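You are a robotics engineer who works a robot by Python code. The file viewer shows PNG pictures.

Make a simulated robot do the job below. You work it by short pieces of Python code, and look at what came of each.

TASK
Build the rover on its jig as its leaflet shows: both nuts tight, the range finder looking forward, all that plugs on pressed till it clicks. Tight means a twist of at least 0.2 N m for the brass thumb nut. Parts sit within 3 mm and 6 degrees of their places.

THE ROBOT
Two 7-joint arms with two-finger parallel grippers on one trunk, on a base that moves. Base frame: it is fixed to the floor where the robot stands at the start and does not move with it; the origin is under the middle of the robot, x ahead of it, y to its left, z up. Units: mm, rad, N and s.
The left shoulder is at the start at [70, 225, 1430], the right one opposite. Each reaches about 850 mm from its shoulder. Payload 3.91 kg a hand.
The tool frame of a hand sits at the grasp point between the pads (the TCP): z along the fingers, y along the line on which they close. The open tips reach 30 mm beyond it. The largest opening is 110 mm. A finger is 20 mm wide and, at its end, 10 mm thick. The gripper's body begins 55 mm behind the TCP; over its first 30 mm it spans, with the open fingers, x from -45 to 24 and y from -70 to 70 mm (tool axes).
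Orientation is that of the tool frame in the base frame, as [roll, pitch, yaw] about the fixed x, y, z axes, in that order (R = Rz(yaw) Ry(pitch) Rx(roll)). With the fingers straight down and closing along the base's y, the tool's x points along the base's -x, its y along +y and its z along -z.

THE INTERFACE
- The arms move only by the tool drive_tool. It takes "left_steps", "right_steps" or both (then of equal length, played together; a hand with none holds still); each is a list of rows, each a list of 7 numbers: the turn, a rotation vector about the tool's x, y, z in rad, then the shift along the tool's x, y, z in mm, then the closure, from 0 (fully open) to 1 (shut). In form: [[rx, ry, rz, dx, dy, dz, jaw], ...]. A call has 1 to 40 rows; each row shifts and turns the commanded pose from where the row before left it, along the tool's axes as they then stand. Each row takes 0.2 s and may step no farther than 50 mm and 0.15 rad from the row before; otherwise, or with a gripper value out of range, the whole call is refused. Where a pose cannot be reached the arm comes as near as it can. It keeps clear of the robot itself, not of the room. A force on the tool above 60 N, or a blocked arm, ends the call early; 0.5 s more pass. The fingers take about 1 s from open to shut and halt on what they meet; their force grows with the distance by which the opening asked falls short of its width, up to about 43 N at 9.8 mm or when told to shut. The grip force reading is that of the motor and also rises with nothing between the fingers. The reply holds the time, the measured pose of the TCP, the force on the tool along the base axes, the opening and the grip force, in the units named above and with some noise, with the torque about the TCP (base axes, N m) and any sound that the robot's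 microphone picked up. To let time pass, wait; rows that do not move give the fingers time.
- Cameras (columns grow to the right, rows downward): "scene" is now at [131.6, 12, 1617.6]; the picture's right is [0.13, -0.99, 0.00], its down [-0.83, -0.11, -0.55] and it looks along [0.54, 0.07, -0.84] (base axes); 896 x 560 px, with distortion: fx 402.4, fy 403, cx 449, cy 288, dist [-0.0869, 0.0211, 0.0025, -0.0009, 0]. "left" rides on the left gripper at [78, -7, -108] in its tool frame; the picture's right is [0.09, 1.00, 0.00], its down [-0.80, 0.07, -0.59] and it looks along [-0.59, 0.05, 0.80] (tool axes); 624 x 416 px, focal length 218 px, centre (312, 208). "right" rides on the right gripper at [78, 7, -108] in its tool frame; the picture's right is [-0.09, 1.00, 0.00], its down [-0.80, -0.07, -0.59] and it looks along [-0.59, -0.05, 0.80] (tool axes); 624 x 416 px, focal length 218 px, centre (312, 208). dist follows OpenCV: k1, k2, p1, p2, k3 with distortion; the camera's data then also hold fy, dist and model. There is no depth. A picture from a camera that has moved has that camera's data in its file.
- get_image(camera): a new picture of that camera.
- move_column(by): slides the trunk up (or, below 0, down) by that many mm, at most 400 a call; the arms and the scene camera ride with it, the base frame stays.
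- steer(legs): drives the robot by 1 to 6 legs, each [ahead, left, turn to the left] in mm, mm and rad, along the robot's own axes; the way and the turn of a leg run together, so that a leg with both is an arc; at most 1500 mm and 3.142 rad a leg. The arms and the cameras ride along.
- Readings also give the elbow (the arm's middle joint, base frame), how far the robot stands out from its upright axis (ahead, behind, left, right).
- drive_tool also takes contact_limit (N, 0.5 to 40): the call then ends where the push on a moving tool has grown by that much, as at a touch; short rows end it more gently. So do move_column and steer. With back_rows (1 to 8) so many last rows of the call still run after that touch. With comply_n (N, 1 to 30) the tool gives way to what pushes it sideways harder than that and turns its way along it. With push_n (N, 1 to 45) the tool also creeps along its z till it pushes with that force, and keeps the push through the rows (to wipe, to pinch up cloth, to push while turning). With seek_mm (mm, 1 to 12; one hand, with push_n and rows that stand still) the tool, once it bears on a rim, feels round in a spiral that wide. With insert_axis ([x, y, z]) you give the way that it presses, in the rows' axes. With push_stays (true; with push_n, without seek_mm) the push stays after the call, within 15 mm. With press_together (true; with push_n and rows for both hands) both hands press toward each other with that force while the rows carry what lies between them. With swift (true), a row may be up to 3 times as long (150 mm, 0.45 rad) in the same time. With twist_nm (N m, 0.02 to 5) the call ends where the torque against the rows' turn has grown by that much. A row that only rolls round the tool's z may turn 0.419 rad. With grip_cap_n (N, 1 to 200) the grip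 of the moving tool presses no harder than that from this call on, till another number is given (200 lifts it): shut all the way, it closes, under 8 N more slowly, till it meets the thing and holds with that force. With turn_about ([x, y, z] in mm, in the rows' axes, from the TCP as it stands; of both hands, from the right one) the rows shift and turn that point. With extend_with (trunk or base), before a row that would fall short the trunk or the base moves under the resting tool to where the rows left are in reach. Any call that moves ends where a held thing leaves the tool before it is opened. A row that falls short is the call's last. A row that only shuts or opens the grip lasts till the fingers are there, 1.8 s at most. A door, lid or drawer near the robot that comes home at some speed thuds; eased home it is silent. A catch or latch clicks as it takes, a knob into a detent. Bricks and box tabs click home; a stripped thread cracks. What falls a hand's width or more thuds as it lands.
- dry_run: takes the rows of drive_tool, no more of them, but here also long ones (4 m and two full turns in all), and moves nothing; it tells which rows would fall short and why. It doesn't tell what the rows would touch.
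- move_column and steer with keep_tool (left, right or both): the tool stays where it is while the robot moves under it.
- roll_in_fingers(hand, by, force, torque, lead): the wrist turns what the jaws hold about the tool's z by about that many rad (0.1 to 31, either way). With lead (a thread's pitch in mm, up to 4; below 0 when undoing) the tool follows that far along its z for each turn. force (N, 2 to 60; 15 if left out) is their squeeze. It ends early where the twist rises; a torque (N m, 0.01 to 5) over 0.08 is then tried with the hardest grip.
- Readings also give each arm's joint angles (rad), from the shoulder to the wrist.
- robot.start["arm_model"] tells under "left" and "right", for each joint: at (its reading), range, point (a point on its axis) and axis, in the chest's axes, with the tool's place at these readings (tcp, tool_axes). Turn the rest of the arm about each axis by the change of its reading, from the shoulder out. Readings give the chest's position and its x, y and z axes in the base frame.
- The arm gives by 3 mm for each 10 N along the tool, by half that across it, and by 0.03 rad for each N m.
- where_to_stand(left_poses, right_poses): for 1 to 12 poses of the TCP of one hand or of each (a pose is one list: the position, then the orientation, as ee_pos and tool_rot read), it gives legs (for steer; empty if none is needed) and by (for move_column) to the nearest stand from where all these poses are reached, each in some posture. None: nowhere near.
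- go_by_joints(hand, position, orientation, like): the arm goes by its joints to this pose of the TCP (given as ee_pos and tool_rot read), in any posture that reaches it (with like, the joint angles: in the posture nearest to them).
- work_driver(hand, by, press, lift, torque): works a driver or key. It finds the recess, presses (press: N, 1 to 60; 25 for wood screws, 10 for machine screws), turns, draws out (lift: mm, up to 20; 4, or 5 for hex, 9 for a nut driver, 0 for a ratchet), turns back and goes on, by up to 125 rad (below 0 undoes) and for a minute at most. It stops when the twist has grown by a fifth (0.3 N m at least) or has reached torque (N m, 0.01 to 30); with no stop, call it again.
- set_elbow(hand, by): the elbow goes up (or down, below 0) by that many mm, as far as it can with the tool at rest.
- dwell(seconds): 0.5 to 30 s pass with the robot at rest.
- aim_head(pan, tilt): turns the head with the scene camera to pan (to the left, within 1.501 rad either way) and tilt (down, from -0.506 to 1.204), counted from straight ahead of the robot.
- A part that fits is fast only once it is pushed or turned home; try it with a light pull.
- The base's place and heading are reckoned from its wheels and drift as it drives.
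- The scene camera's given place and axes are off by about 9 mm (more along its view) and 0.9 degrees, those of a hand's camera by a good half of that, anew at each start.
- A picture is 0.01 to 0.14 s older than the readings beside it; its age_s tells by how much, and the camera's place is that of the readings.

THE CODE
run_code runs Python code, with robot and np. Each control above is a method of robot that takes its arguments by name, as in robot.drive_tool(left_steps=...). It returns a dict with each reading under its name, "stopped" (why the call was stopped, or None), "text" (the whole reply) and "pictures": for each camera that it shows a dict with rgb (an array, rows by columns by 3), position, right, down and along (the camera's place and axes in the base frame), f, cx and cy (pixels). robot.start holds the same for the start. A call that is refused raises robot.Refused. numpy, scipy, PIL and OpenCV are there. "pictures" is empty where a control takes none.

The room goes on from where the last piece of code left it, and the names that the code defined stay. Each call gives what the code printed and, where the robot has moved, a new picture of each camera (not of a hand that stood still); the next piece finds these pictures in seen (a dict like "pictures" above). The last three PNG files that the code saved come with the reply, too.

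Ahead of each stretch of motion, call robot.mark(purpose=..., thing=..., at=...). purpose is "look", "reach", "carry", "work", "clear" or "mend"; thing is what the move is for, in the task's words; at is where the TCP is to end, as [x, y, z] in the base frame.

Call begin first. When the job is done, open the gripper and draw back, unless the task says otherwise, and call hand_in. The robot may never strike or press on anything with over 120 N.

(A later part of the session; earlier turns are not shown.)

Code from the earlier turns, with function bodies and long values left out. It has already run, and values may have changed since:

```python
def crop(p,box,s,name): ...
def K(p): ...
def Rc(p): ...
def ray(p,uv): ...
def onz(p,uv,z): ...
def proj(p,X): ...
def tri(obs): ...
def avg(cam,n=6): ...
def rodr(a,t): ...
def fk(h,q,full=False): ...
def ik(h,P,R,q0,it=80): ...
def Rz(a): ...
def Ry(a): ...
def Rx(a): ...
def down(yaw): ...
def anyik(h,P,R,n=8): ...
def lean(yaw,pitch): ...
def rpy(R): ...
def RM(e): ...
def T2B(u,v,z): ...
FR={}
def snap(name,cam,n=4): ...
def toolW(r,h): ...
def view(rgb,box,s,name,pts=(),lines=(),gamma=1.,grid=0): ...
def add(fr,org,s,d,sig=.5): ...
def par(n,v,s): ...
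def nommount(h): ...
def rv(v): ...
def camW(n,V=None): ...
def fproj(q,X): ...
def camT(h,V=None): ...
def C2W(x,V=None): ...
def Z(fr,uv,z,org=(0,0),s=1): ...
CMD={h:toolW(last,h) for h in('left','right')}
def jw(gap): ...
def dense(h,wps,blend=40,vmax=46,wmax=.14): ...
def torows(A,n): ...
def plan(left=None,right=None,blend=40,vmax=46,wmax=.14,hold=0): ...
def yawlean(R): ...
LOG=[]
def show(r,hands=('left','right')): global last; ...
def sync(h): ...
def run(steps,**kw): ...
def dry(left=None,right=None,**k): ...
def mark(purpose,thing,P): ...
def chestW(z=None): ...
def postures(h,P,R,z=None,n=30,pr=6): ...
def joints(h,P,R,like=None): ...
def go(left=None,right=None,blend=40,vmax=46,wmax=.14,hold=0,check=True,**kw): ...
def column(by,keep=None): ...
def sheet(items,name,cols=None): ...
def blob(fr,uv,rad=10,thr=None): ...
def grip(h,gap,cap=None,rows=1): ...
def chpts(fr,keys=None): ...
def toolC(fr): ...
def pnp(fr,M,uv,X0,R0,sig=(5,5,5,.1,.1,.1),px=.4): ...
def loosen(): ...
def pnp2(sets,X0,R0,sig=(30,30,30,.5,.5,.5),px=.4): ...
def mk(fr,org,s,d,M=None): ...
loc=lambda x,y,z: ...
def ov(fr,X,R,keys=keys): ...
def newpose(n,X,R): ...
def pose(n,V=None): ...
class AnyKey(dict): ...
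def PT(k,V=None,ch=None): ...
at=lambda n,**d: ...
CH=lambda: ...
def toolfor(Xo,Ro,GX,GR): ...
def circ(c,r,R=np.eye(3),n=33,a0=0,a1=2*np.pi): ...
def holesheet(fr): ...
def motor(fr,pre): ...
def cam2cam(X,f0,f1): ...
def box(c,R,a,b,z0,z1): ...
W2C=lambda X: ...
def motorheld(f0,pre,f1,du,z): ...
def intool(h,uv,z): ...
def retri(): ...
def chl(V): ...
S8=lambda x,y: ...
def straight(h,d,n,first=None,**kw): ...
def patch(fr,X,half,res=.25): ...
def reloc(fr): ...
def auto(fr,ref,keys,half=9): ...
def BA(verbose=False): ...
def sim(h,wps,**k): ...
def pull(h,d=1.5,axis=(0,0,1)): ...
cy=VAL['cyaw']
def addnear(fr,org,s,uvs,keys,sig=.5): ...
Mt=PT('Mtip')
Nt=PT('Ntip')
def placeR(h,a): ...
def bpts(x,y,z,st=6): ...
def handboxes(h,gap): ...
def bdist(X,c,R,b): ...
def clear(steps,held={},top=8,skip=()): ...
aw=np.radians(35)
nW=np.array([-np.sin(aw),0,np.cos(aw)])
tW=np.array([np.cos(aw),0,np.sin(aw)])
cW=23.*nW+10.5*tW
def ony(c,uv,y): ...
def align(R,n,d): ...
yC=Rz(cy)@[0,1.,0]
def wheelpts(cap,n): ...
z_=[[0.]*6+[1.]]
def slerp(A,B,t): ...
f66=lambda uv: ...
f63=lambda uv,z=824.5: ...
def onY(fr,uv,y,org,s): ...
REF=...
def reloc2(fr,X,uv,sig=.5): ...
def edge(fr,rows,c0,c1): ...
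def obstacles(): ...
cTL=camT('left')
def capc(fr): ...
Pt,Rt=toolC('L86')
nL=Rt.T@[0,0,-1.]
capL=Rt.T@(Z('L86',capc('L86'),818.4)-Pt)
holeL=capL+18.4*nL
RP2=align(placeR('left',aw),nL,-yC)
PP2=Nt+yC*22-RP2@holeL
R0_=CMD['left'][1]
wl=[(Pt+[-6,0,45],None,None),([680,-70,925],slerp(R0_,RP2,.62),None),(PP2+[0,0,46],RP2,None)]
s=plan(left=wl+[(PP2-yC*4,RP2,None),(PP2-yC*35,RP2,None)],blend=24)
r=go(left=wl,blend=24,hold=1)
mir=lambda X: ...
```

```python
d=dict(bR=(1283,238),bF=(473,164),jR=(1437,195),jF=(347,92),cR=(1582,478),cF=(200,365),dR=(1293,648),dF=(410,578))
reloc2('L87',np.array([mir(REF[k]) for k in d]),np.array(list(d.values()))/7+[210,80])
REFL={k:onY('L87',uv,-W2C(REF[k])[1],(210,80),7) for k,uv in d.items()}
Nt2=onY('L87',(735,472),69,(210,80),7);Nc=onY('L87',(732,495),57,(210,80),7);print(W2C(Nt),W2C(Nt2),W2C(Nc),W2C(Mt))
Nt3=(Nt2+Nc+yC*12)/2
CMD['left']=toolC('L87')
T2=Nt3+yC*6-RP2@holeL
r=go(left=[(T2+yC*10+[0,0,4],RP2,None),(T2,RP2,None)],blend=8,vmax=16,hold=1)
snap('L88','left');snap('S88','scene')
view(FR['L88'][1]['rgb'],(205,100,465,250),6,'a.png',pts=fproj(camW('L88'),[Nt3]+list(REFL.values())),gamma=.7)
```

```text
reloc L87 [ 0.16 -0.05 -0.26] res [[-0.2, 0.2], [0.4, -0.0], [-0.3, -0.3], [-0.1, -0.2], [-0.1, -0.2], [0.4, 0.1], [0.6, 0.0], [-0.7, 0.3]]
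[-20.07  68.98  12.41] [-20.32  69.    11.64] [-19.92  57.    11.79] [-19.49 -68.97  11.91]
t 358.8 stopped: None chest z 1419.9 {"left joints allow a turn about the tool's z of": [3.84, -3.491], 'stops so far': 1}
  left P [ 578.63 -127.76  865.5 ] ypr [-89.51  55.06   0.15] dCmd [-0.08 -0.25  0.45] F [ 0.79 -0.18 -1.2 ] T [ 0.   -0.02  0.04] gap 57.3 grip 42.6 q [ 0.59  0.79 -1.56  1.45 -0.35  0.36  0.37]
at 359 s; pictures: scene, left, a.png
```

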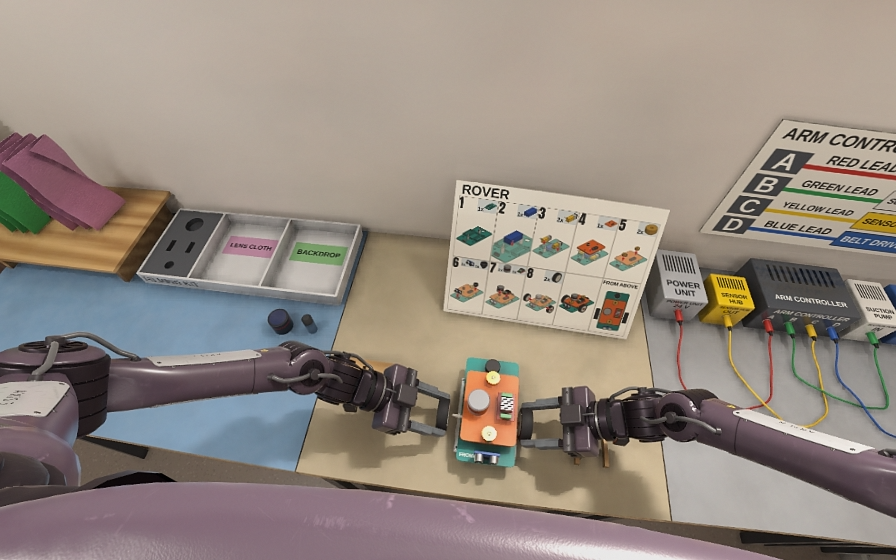

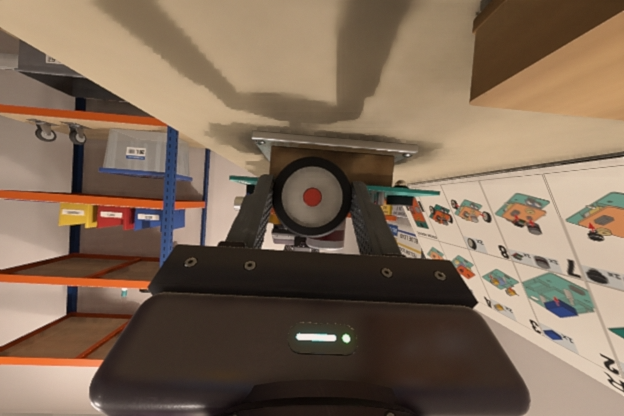

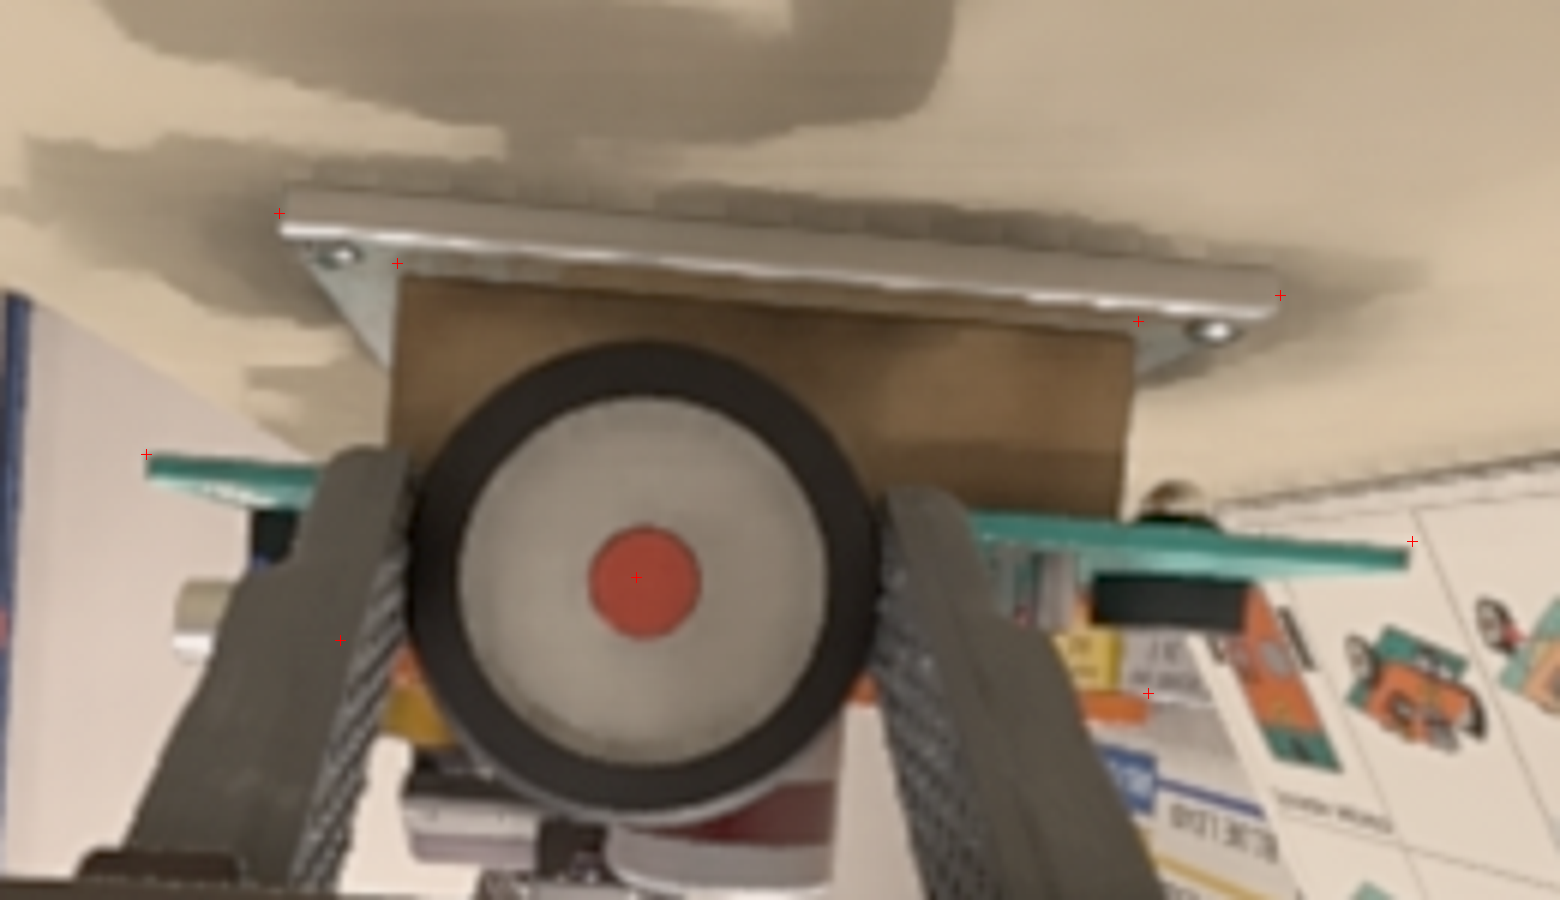

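```python
d=dict(bR=(1136,335),bF=(399,277),jR=(1277,312),jF=(280,229),cR=(1409,556),cF=(146,466),dR=(1147,708))
reloc2('L88',np.array([REFL[k] for k in d]),np.array(list(d.values()))/6+[205,100])
Pt,Rt=toolC('L88');e=Pt+Rt@holeL-Nt3;print('hole - tip',Rz(-cy)@e,'axis',np.round(Rz(-cy)@Rt@nL,4))
```

```text
reloc L88 [-0.06  0.49 -1.9 ] res [[0.1, 0.1], [-0.2, 0.0], [0.1, -0.3], [-0.1, -0.1], [0.1, -0.1], [0.2, 0.4], [-0.1, -0.2]]
hole - tip [-0.16  5.82 -0.85] axis [ 0. -1. -0.]
at 359 s; pictures: none, as the robot has not moved
```

```python
CMD['left']=(Pt,Rt);axL=Rt.T@-yC
mark('work','wheel',Pt-yC*18)
r=straight('left',axL*18,5,first=Rt.T@(np.array([.15,0,.95])-yC*2.5),contact_limit=4);show(r)
snap('L89','left');snap('S89','scene')
Pt,Rt=toolC('L89');print('hole - tip',Rz(-cy)@(Pt+Rt@holeL-Nt3))
view(FR['L89'][1]['rgb'],(205,100,465,250),6,'a.png',pts=fproj(camW('L89'),[Nt3]+list(REFL.values())),gamma=.7)
sheet([('S88',(415,350,555,475),5.5),('S89',(415,350,555,475),5.5)],'b.png')
```

```text
t 360.4 stopped: None chest z 1419.0 {"left joints allow a turn about the tool's z of": [4.014, -3.491], 'heard': 'snap', 'stops so far': 1}
  left P [ 579.29 -145.42  866.  ] ypr [-89.39  54.77   0.26] dCmd [0.37 2.79 0.78] F [ 1.48  3.51 -1.1 ] T [ 0.11  0.   -0.01] gap 57.3 grip 42.9 q [ 0.58  0.75 -1.55  1.46 -0.35  0.32  0.38]
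t 360.4 stopped: None chest z 1419.0 {"left joints allow a turn about the tool's z of": [4.014, -3.491], 'heard': 'snap', 'stops so far': 1}
  left P [ 579.29 -145.42  866.  ] ypr [-89.39  54.77   0.26] dCmd [0.37 2.79 0.78] F [ 1.48  3.51 -1.1 ] T [ 0.11  0.   -0.01] gap 57.3 grip 42.9 q [ 0.58  0.75 -1.55  1.46 -0.35  0.32  0.38]
  right P [ 581.37 -324.73  865.5 ] ypr [90.7  54.95  0.21] dCmd [-0.28  0.1   0.3 ] F [-0.33 -2.11 -1.1 ] T [-0.04 -0.01  0.04] gap 57.7 grip 42.7 q [ 0.64  0.9  -1.63  1.43 -0.34  0.5   0.35]
hole - tip [  0.71 -11.9    0.52]
at 360 s; pictures: scene, left, a.png, b.png
```

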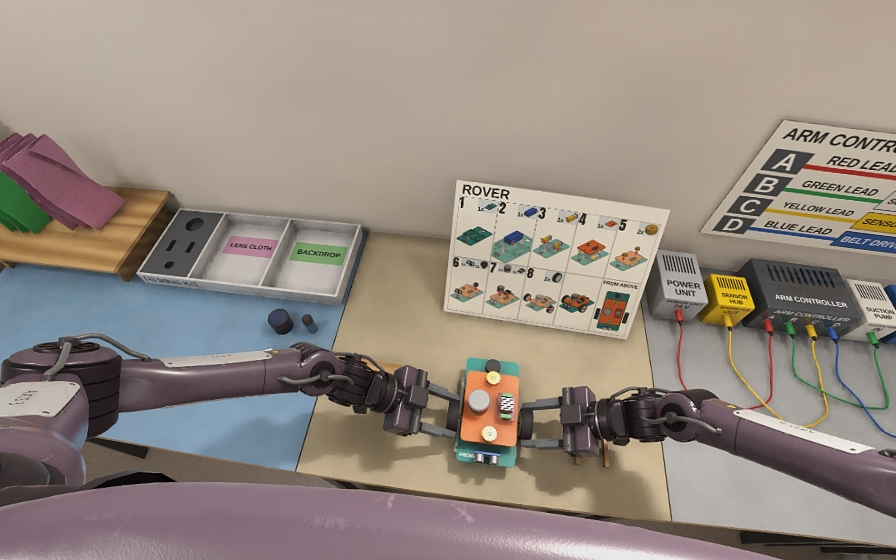

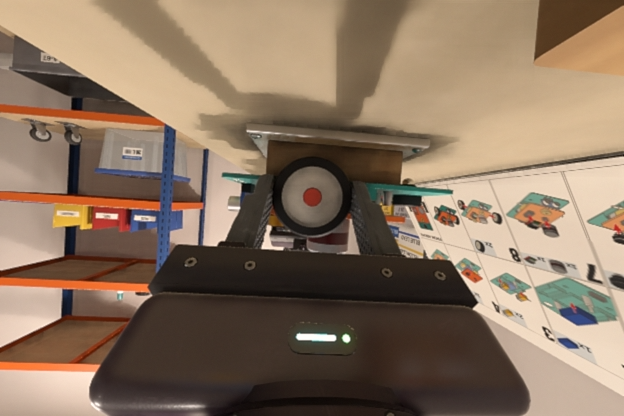

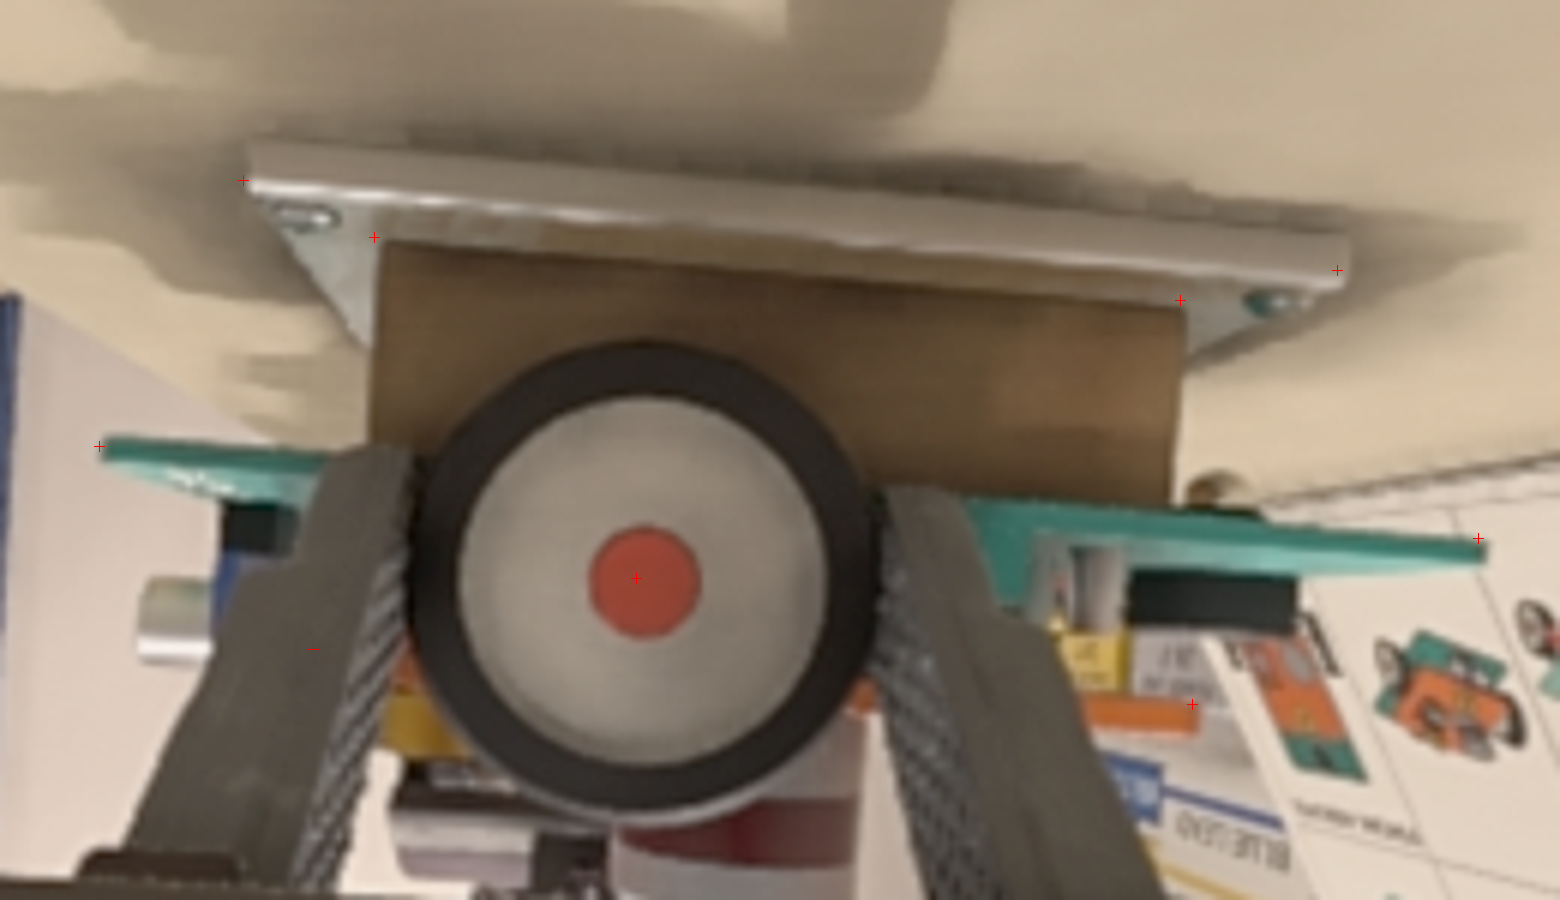

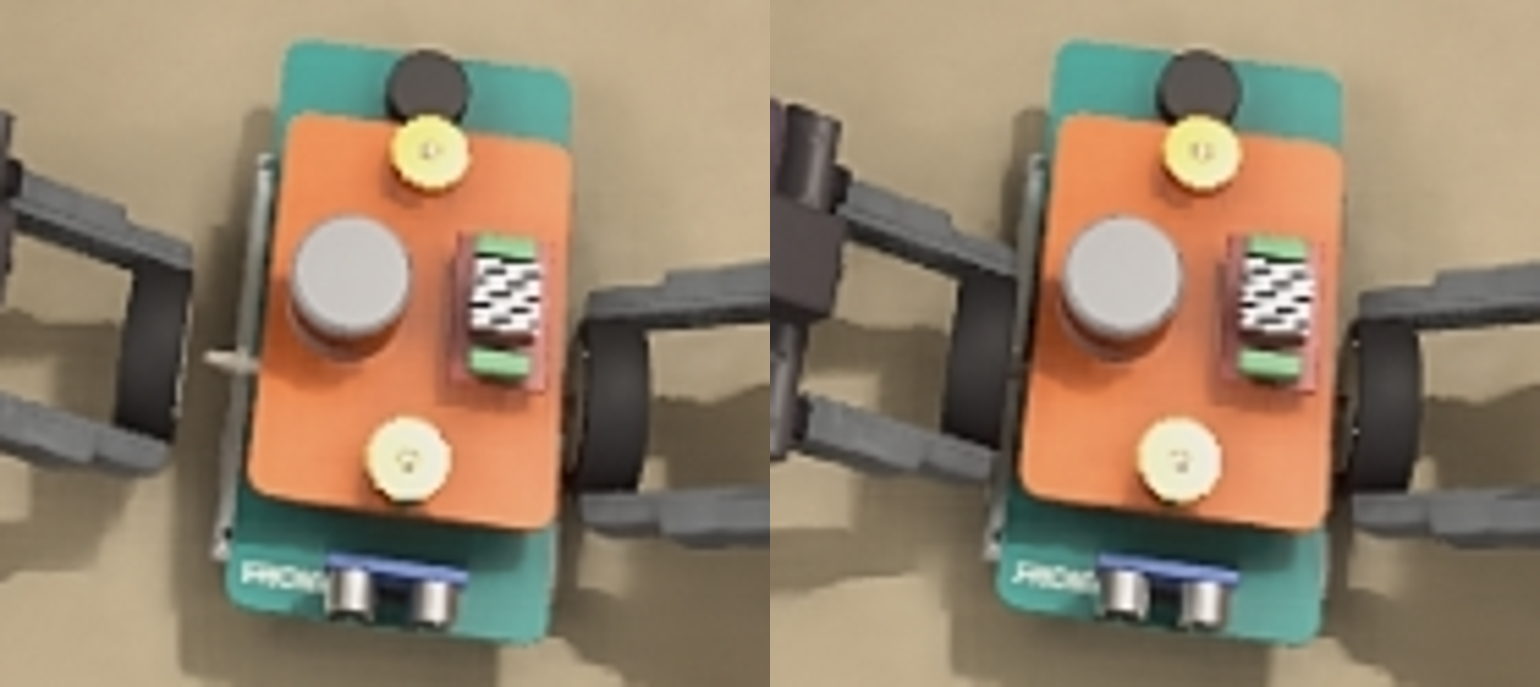

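```python
r=pull('left',6.2,axL);show(r)
snap('L90','left');snap('S90','scene');snap('R90','right')
sheet([('S89',(415,350,555,475),5.5),('S90',(415,350,555,475),5.5)],'b.png')
```

```text
t 361.5 stopped: None chest z 1420.6 {'left_mean force': [1.44, -3.38, -3.09], 'right_mean force': [0.03, -0.24, -0.61], "left joints allow a turn about the tool's z of": [4.014, -3.491], 'stops so far': 1}
  left P [ 578.28 -145.27  866.3 ] ypr [-89.68  55.12   0.09] dCmd [-0.56 -3.26  1.08] F [ 0.22 -4.12 -2.6 ] T [ 0.06 -0.05  0.03] gap 57.3 grip 43.3 q [ 0.58  0.76 -1.55  1.45 -0.35  0.33  0.38]
pull force along axis 3.670732868900262
t 361.5 stopped: None chest z 1420.6 {'left_mean force': [1.44, -3.38, -3.09], 'right_mean force': [0.03, -0.24, -0.61], "left joints allow a turn about the tool's z of": [4.014, -3.491], 'stops so far': 1}
  left P [ 578.28 -145.27  866.3 ] ypr [-89.68  55.12   0.09] dCmd [-0.56 -3.26  1.08] F [ 0.22 -4.12 -2.6 ] T [ 0.06 -0.05  0.03] gap 57.3 grip 43.3 q [ 0.58  0.76 -1.55  1.45 -0.35  0.33  0.38]
  right P [ 581.37 -324.73  865.4 ] ypr [90.76 54.95  0.15] dCmd [-0.28  0.1   0.2 ] F [ 1.24  0.19 -0.3 ] T [ 0.02 -0.02 -0.02] gap 57.7 grip 43.0 q [ 0.64  0.9  -1.63  1.42 -0.34  0.5   0.35]
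at 362 s; pictures: scene, b.png
```

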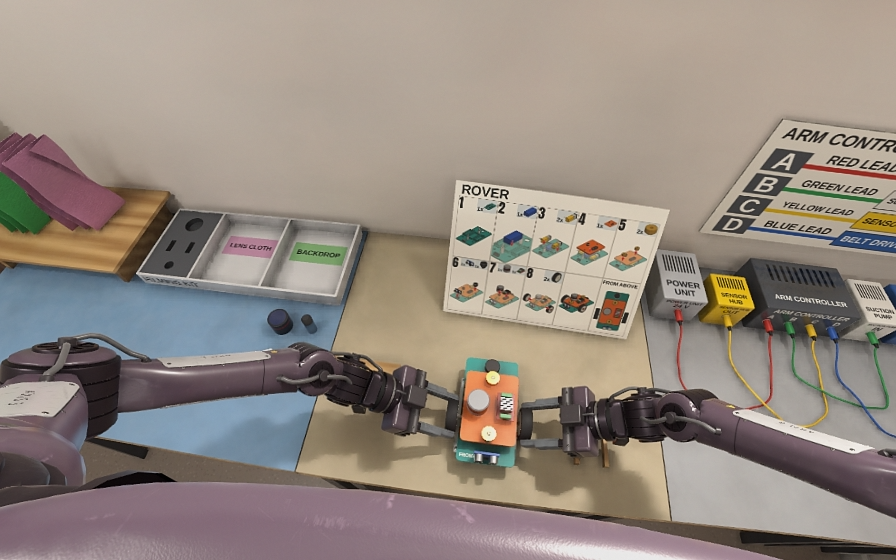

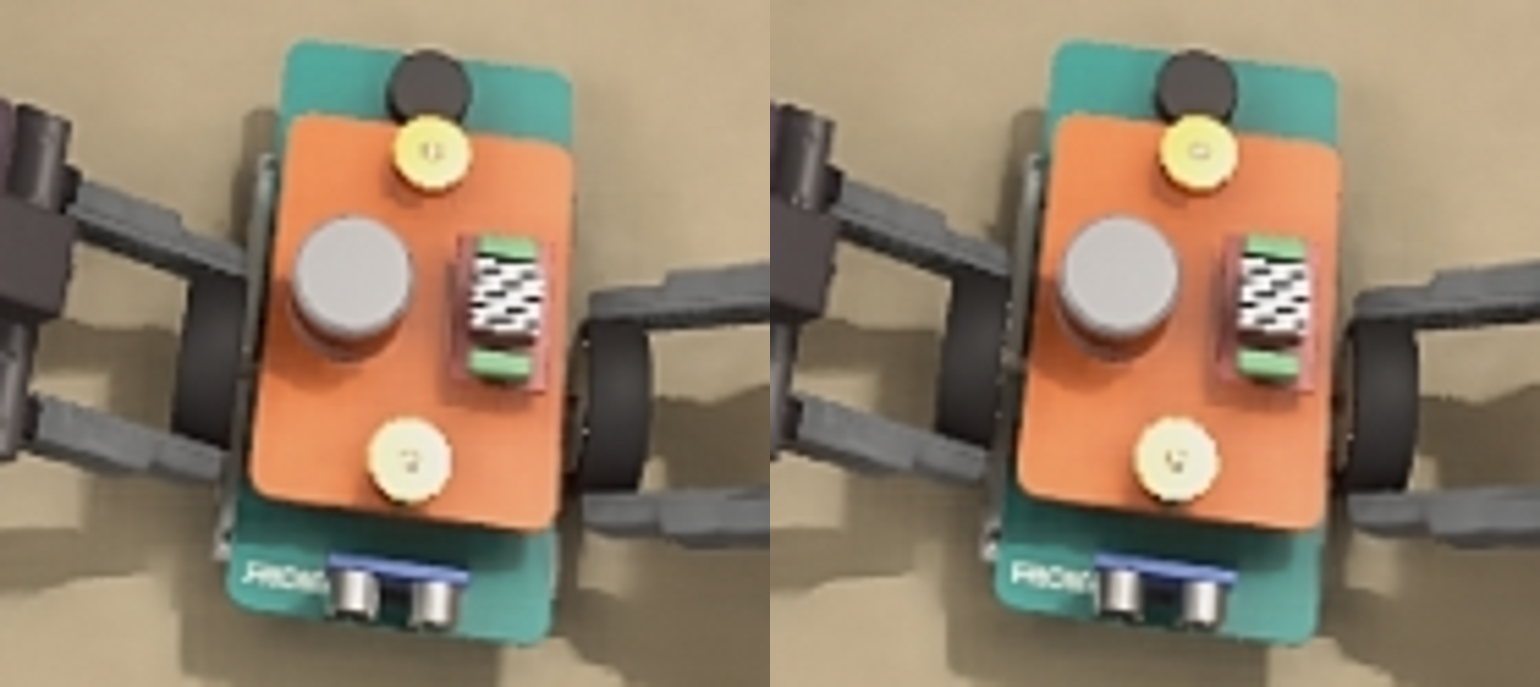

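```python
sync('right');PL_=CMD['left'][0];PR_=CMD['right'][0]
mark('clear','wheels',PL_+yC*75+[0,0,125])
r=run({'left_steps':[[0,0,0]+(axL*2.5).tolist()+[1.],[0.]*6+[jw(72)]],'right_steps':z_+[[0.]*6+[jw(72)]]})
assert min(r['left_finger_gap'],r['right_finger_gap'])>66
wl=[(PL_+yC*28+[0,0,16],None,78),(PL_+yC*75+[0,0,125],None,100)]
wr=[(PR_-yC*32+[0,0,16],None,78),(PR_-yC*75+[0,0,125],None,100)]
clear(plan(left=wl,right=wr,blend=20,vmax=32),top=6)
r=go(left=wl,right=wr,blend=20,vmax=32,hold=1)
snap('L91','left');snap('S91','scene');snap('R91','right')
view(FR['S91'][1]['rgb'],(415,345,560,480),8,'a.png')
sheet([('L91',(220,40,440,170),7,dict(gamma=.8)),('R91',(190,40,410,170),7,dict(gamma=.8))],'b.png',1)
```

```text
t 362.7 stopped: None chest z 1419.4 {"left joints allow a turn about the tool's z of": [4.014, -3.491], "right joints allow a turn about the tool's z of": [3.491, -3.84], 'stops so far': 1}
  left P [ 577.65 -143.77  867.  ] ypr [-89.56  55.12   0.02] dCmd [-1.22  0.75  1.78] F [-0.41 -1.13 -0.6 ] T [-0.05 -0.01 -0.02] gap 72.6 grip 0.0 q [ 0.58  0.76 -1.55  1.45 -0.35  0.33  0.38]
  right P [ 581.73 -323.16  864.9 ] ypr [90.59 55.06  0.32] dCmd [ 0.35  1.57 -0.5 ] F [0.35 0.09 0.5 ] T [0.01 0.02 0.  ] gap 71.7 grip 0.0 q [ 0.64  0.9  -1.63  1.42 -0.34  0.51  0.35]
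   ('right', 'tip-', 'wheelR') 7.3 row 1 of 6
   ('right', 'tip+', 'wheelR') 8.2 row 1 of 6
   ('right', 'f-', 'wheelR') 9.3 row 1 of 6
   ('right', 'f+', 'wheelR') 10.1 row 1 of 6
   ('left', 'tip+', 'deck') 19.4 row 1 of 6
   ('right', 'tip-', 'deck') 19.5 row 1 of 6
t 364.7 stopped: None chest z 1419.3 {"left joints allow a turn about the tool's z of": [3.665, -2.618], "right joints allow a turn about the tool's z of": [2.618, -3.491], 'stops so far': 1}
  left P [578.89 -67.7  991.6 ] ypr [-89.28  55.     0.15] dCmd [ 0.92 -0.68  1.37] F [ 0.53 -0.3   0.3 ] T [-0.   -0.01 -0.02] gap 100.2 grip 0.2 q [ 0.71  1.17 -1.49  1.88 -0.47  0.36  0.5 ]
  right P [ 583.79 -398.62  991.1 ] ypr [90.36 54.72  0.26] dCmd [1.54 1.11 0.7 ] F [ 0.38 -0.14  0.1 ] T [ 0.    0.   -0.02] gap 100.1 grip 0.0 q [ 0.78  1.3  -1.54  1.79 -0.52  0.56  0.4 ]
at 365 s; pictures: scene, right, left, a.png, b.png
```

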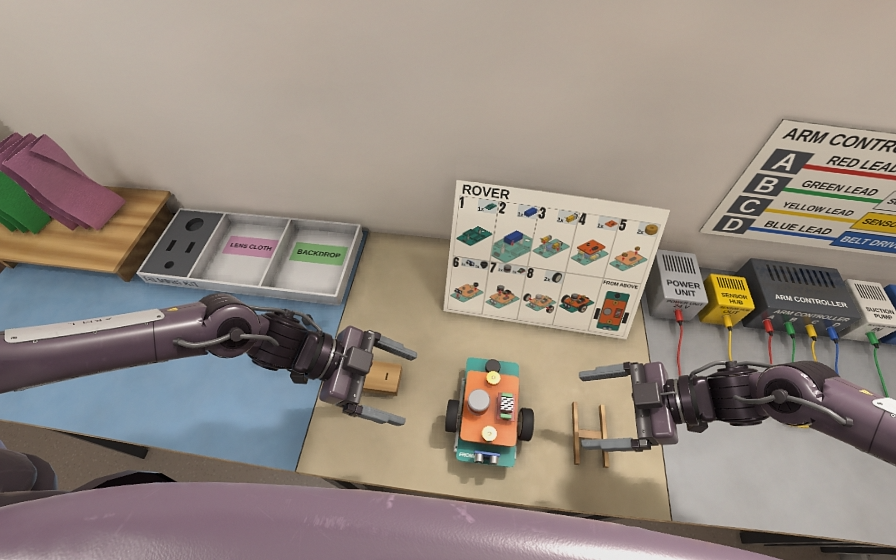

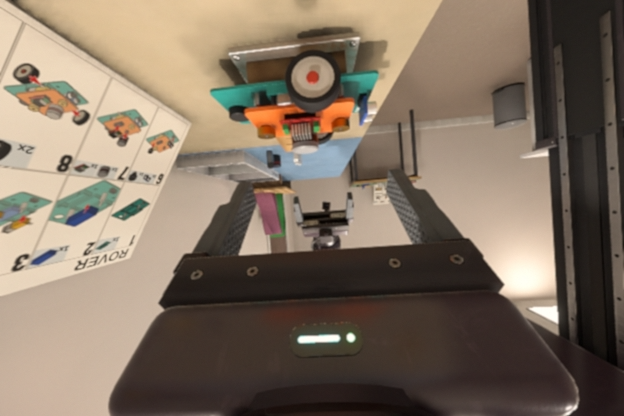

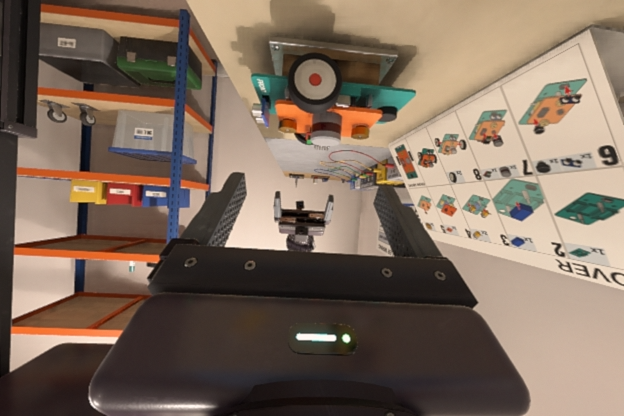

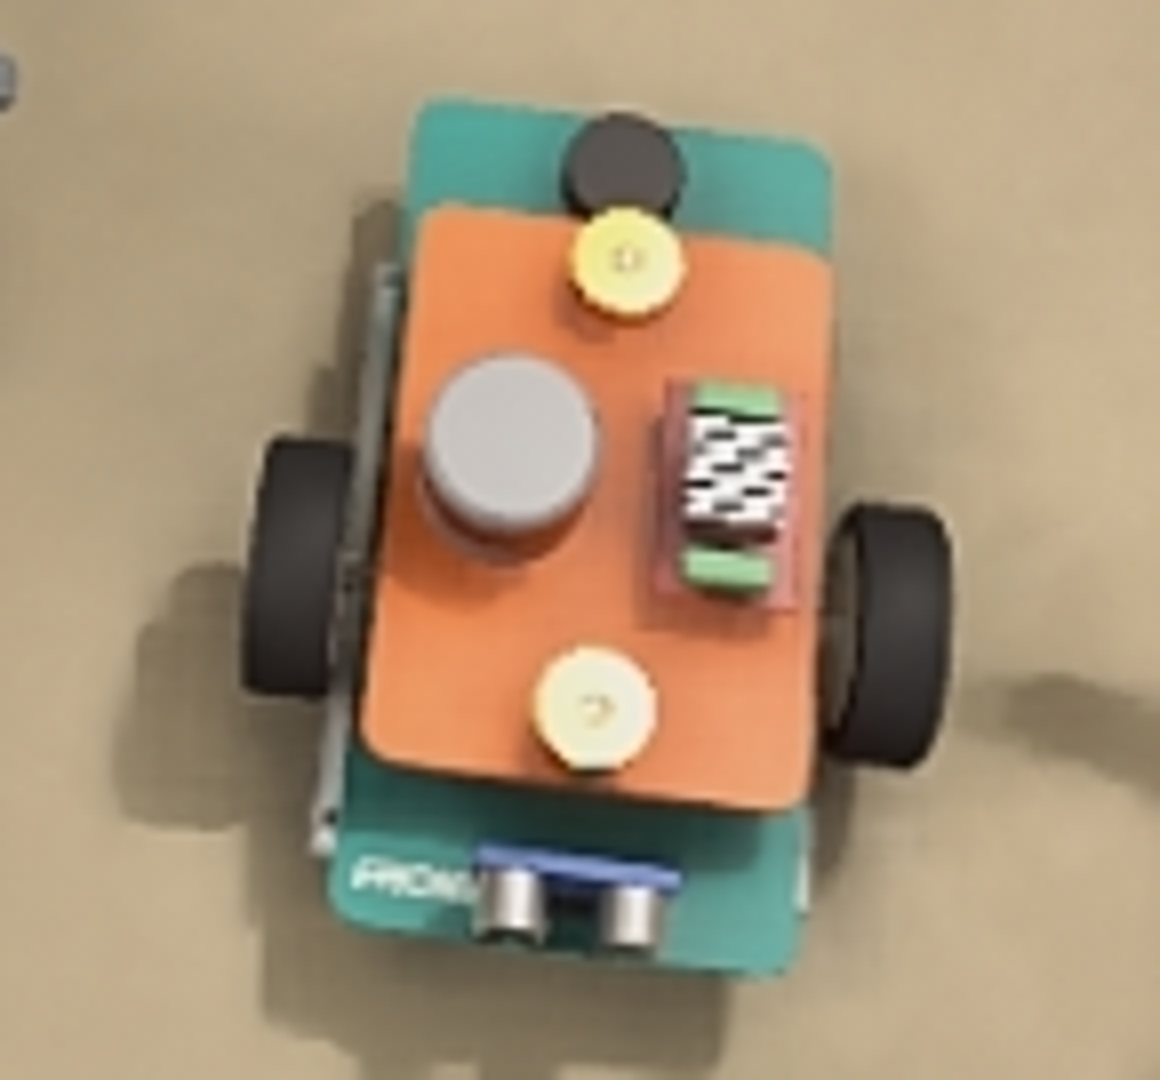

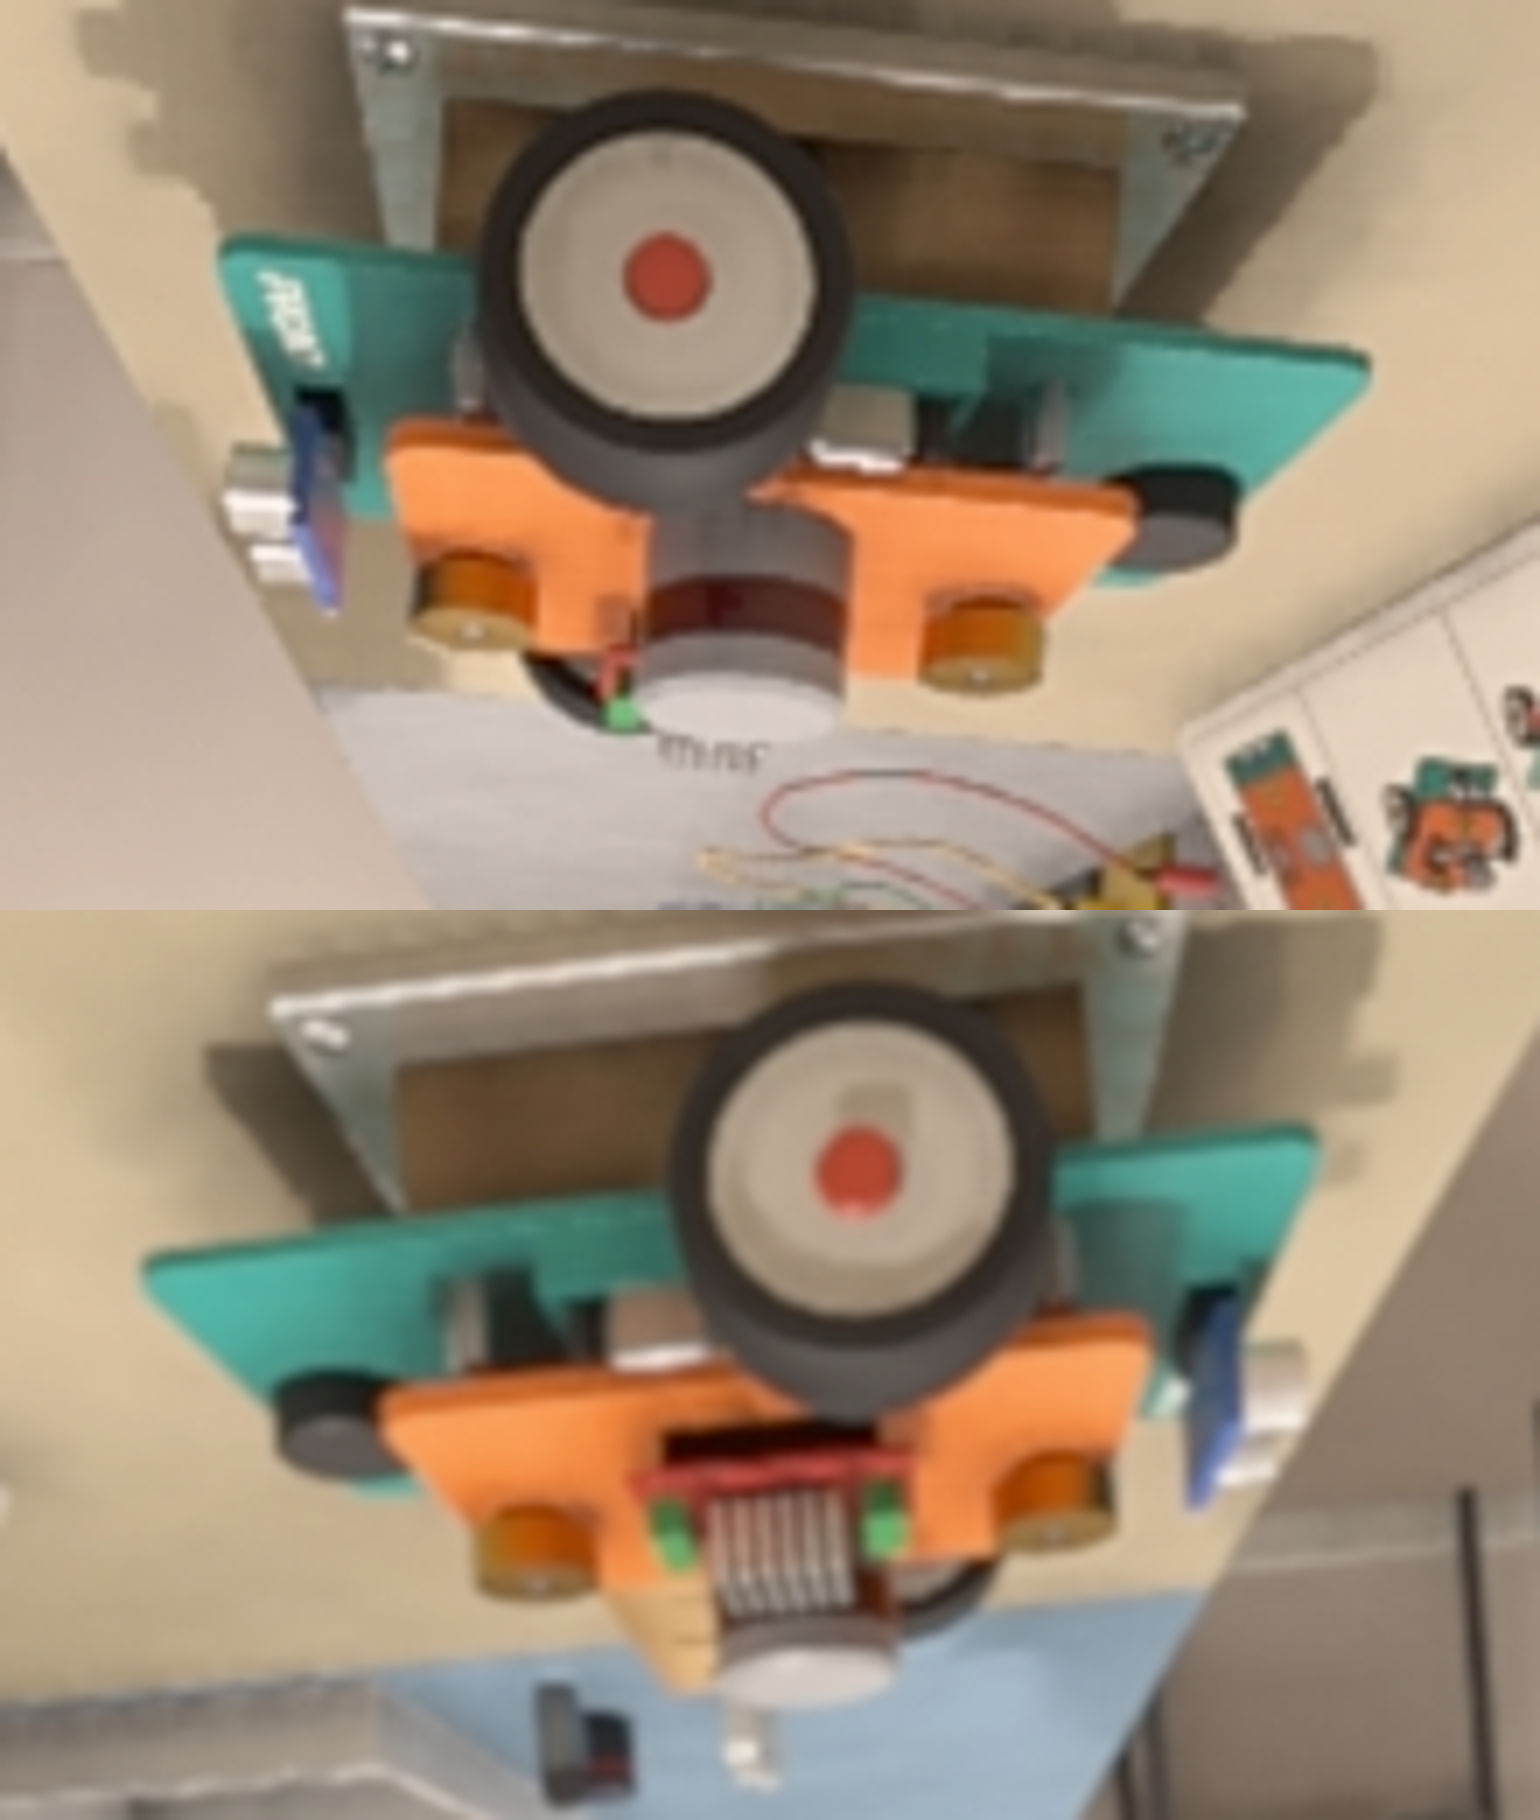

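```python
dL=dict(bF=(445,98),bR=(1120,172),jF=(346,12),jR=(1243,110));dR=dict(bR=(395,1072-910),bF=(1082,988-910),jR=(272,1010-910))
reloc2('L91',np.array([REFL[k] for k in dL]),np.array(list(dL.values()))/7+[220,40])
reloc2('R91',np.array([REF[k] for k in dR]),np.array(list(dR.values()))/7+[190,40])
for nm,uv,y in(('cF',(220,252),47.5),('cR',(1372,365),47.5),('cap',(666,277),75.6)): print('L',nm,W2C(onY('L91',uv,y,(220,40),7)),W2C(REFL[nm]) if nm in REFL else '')
for nm,uv,y in(('cF',(1319,1142-910),-47.5),('cR',(143,1270-910),-47.5),('cap',(859,1172-910),-75.6)): print('R',nm,W2C(onY('R91',uv,y,(190,40),7)),W2C(REF[nm]) if nm in REF else '')
print([(r['t'],r['heard']) for r in LOG if 'heard' in r])
sheet([('S91',(585,272,650,345),10),('S91',(430,345,550,480),5.4)],'a.png')
sheet([('S2',(130,170,896,520),2),('S91',(130,170,896,520),2)],'b.png',1)
```

```text
reloc L91 [ 0.1   0.96 -0.99] res [[0.1, -0.6], [0.1, -1.0], [-0.2, 0.6], [0.1, 0.6]]
reloc R91 [ 0.67 -0.09 -0.01] res [[0.1, -0.4], [-0.1, -0.2], [-0.2, 0.7]]
L cF [-95.01  47.5   -2.29] [-94.91  47.5   -2.3 ]
L cR [105.33  47.5   -2.89] [104.87  47.5   -3.12]
L cap [-20.57  75.6    9.96] 
R cF [-95.12 -47.5   -2.63] [-94.54 -47.5   -2.17]
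R cR [104.66 -47.5   -3.59] [104.79 -47.5   -3.27]
R cap [-19.53 -75.6    9.75] 
[(285.2, 'snap'), (285.2, 'snap'), (303.0, 'snap'), (320.3, 'snap'), (336.9, 'snap'), (341.9, 'snap'), (360.4, 'snap'), (360.4, 'snap')]
at 365 s; pictures: a.png, b.png
```

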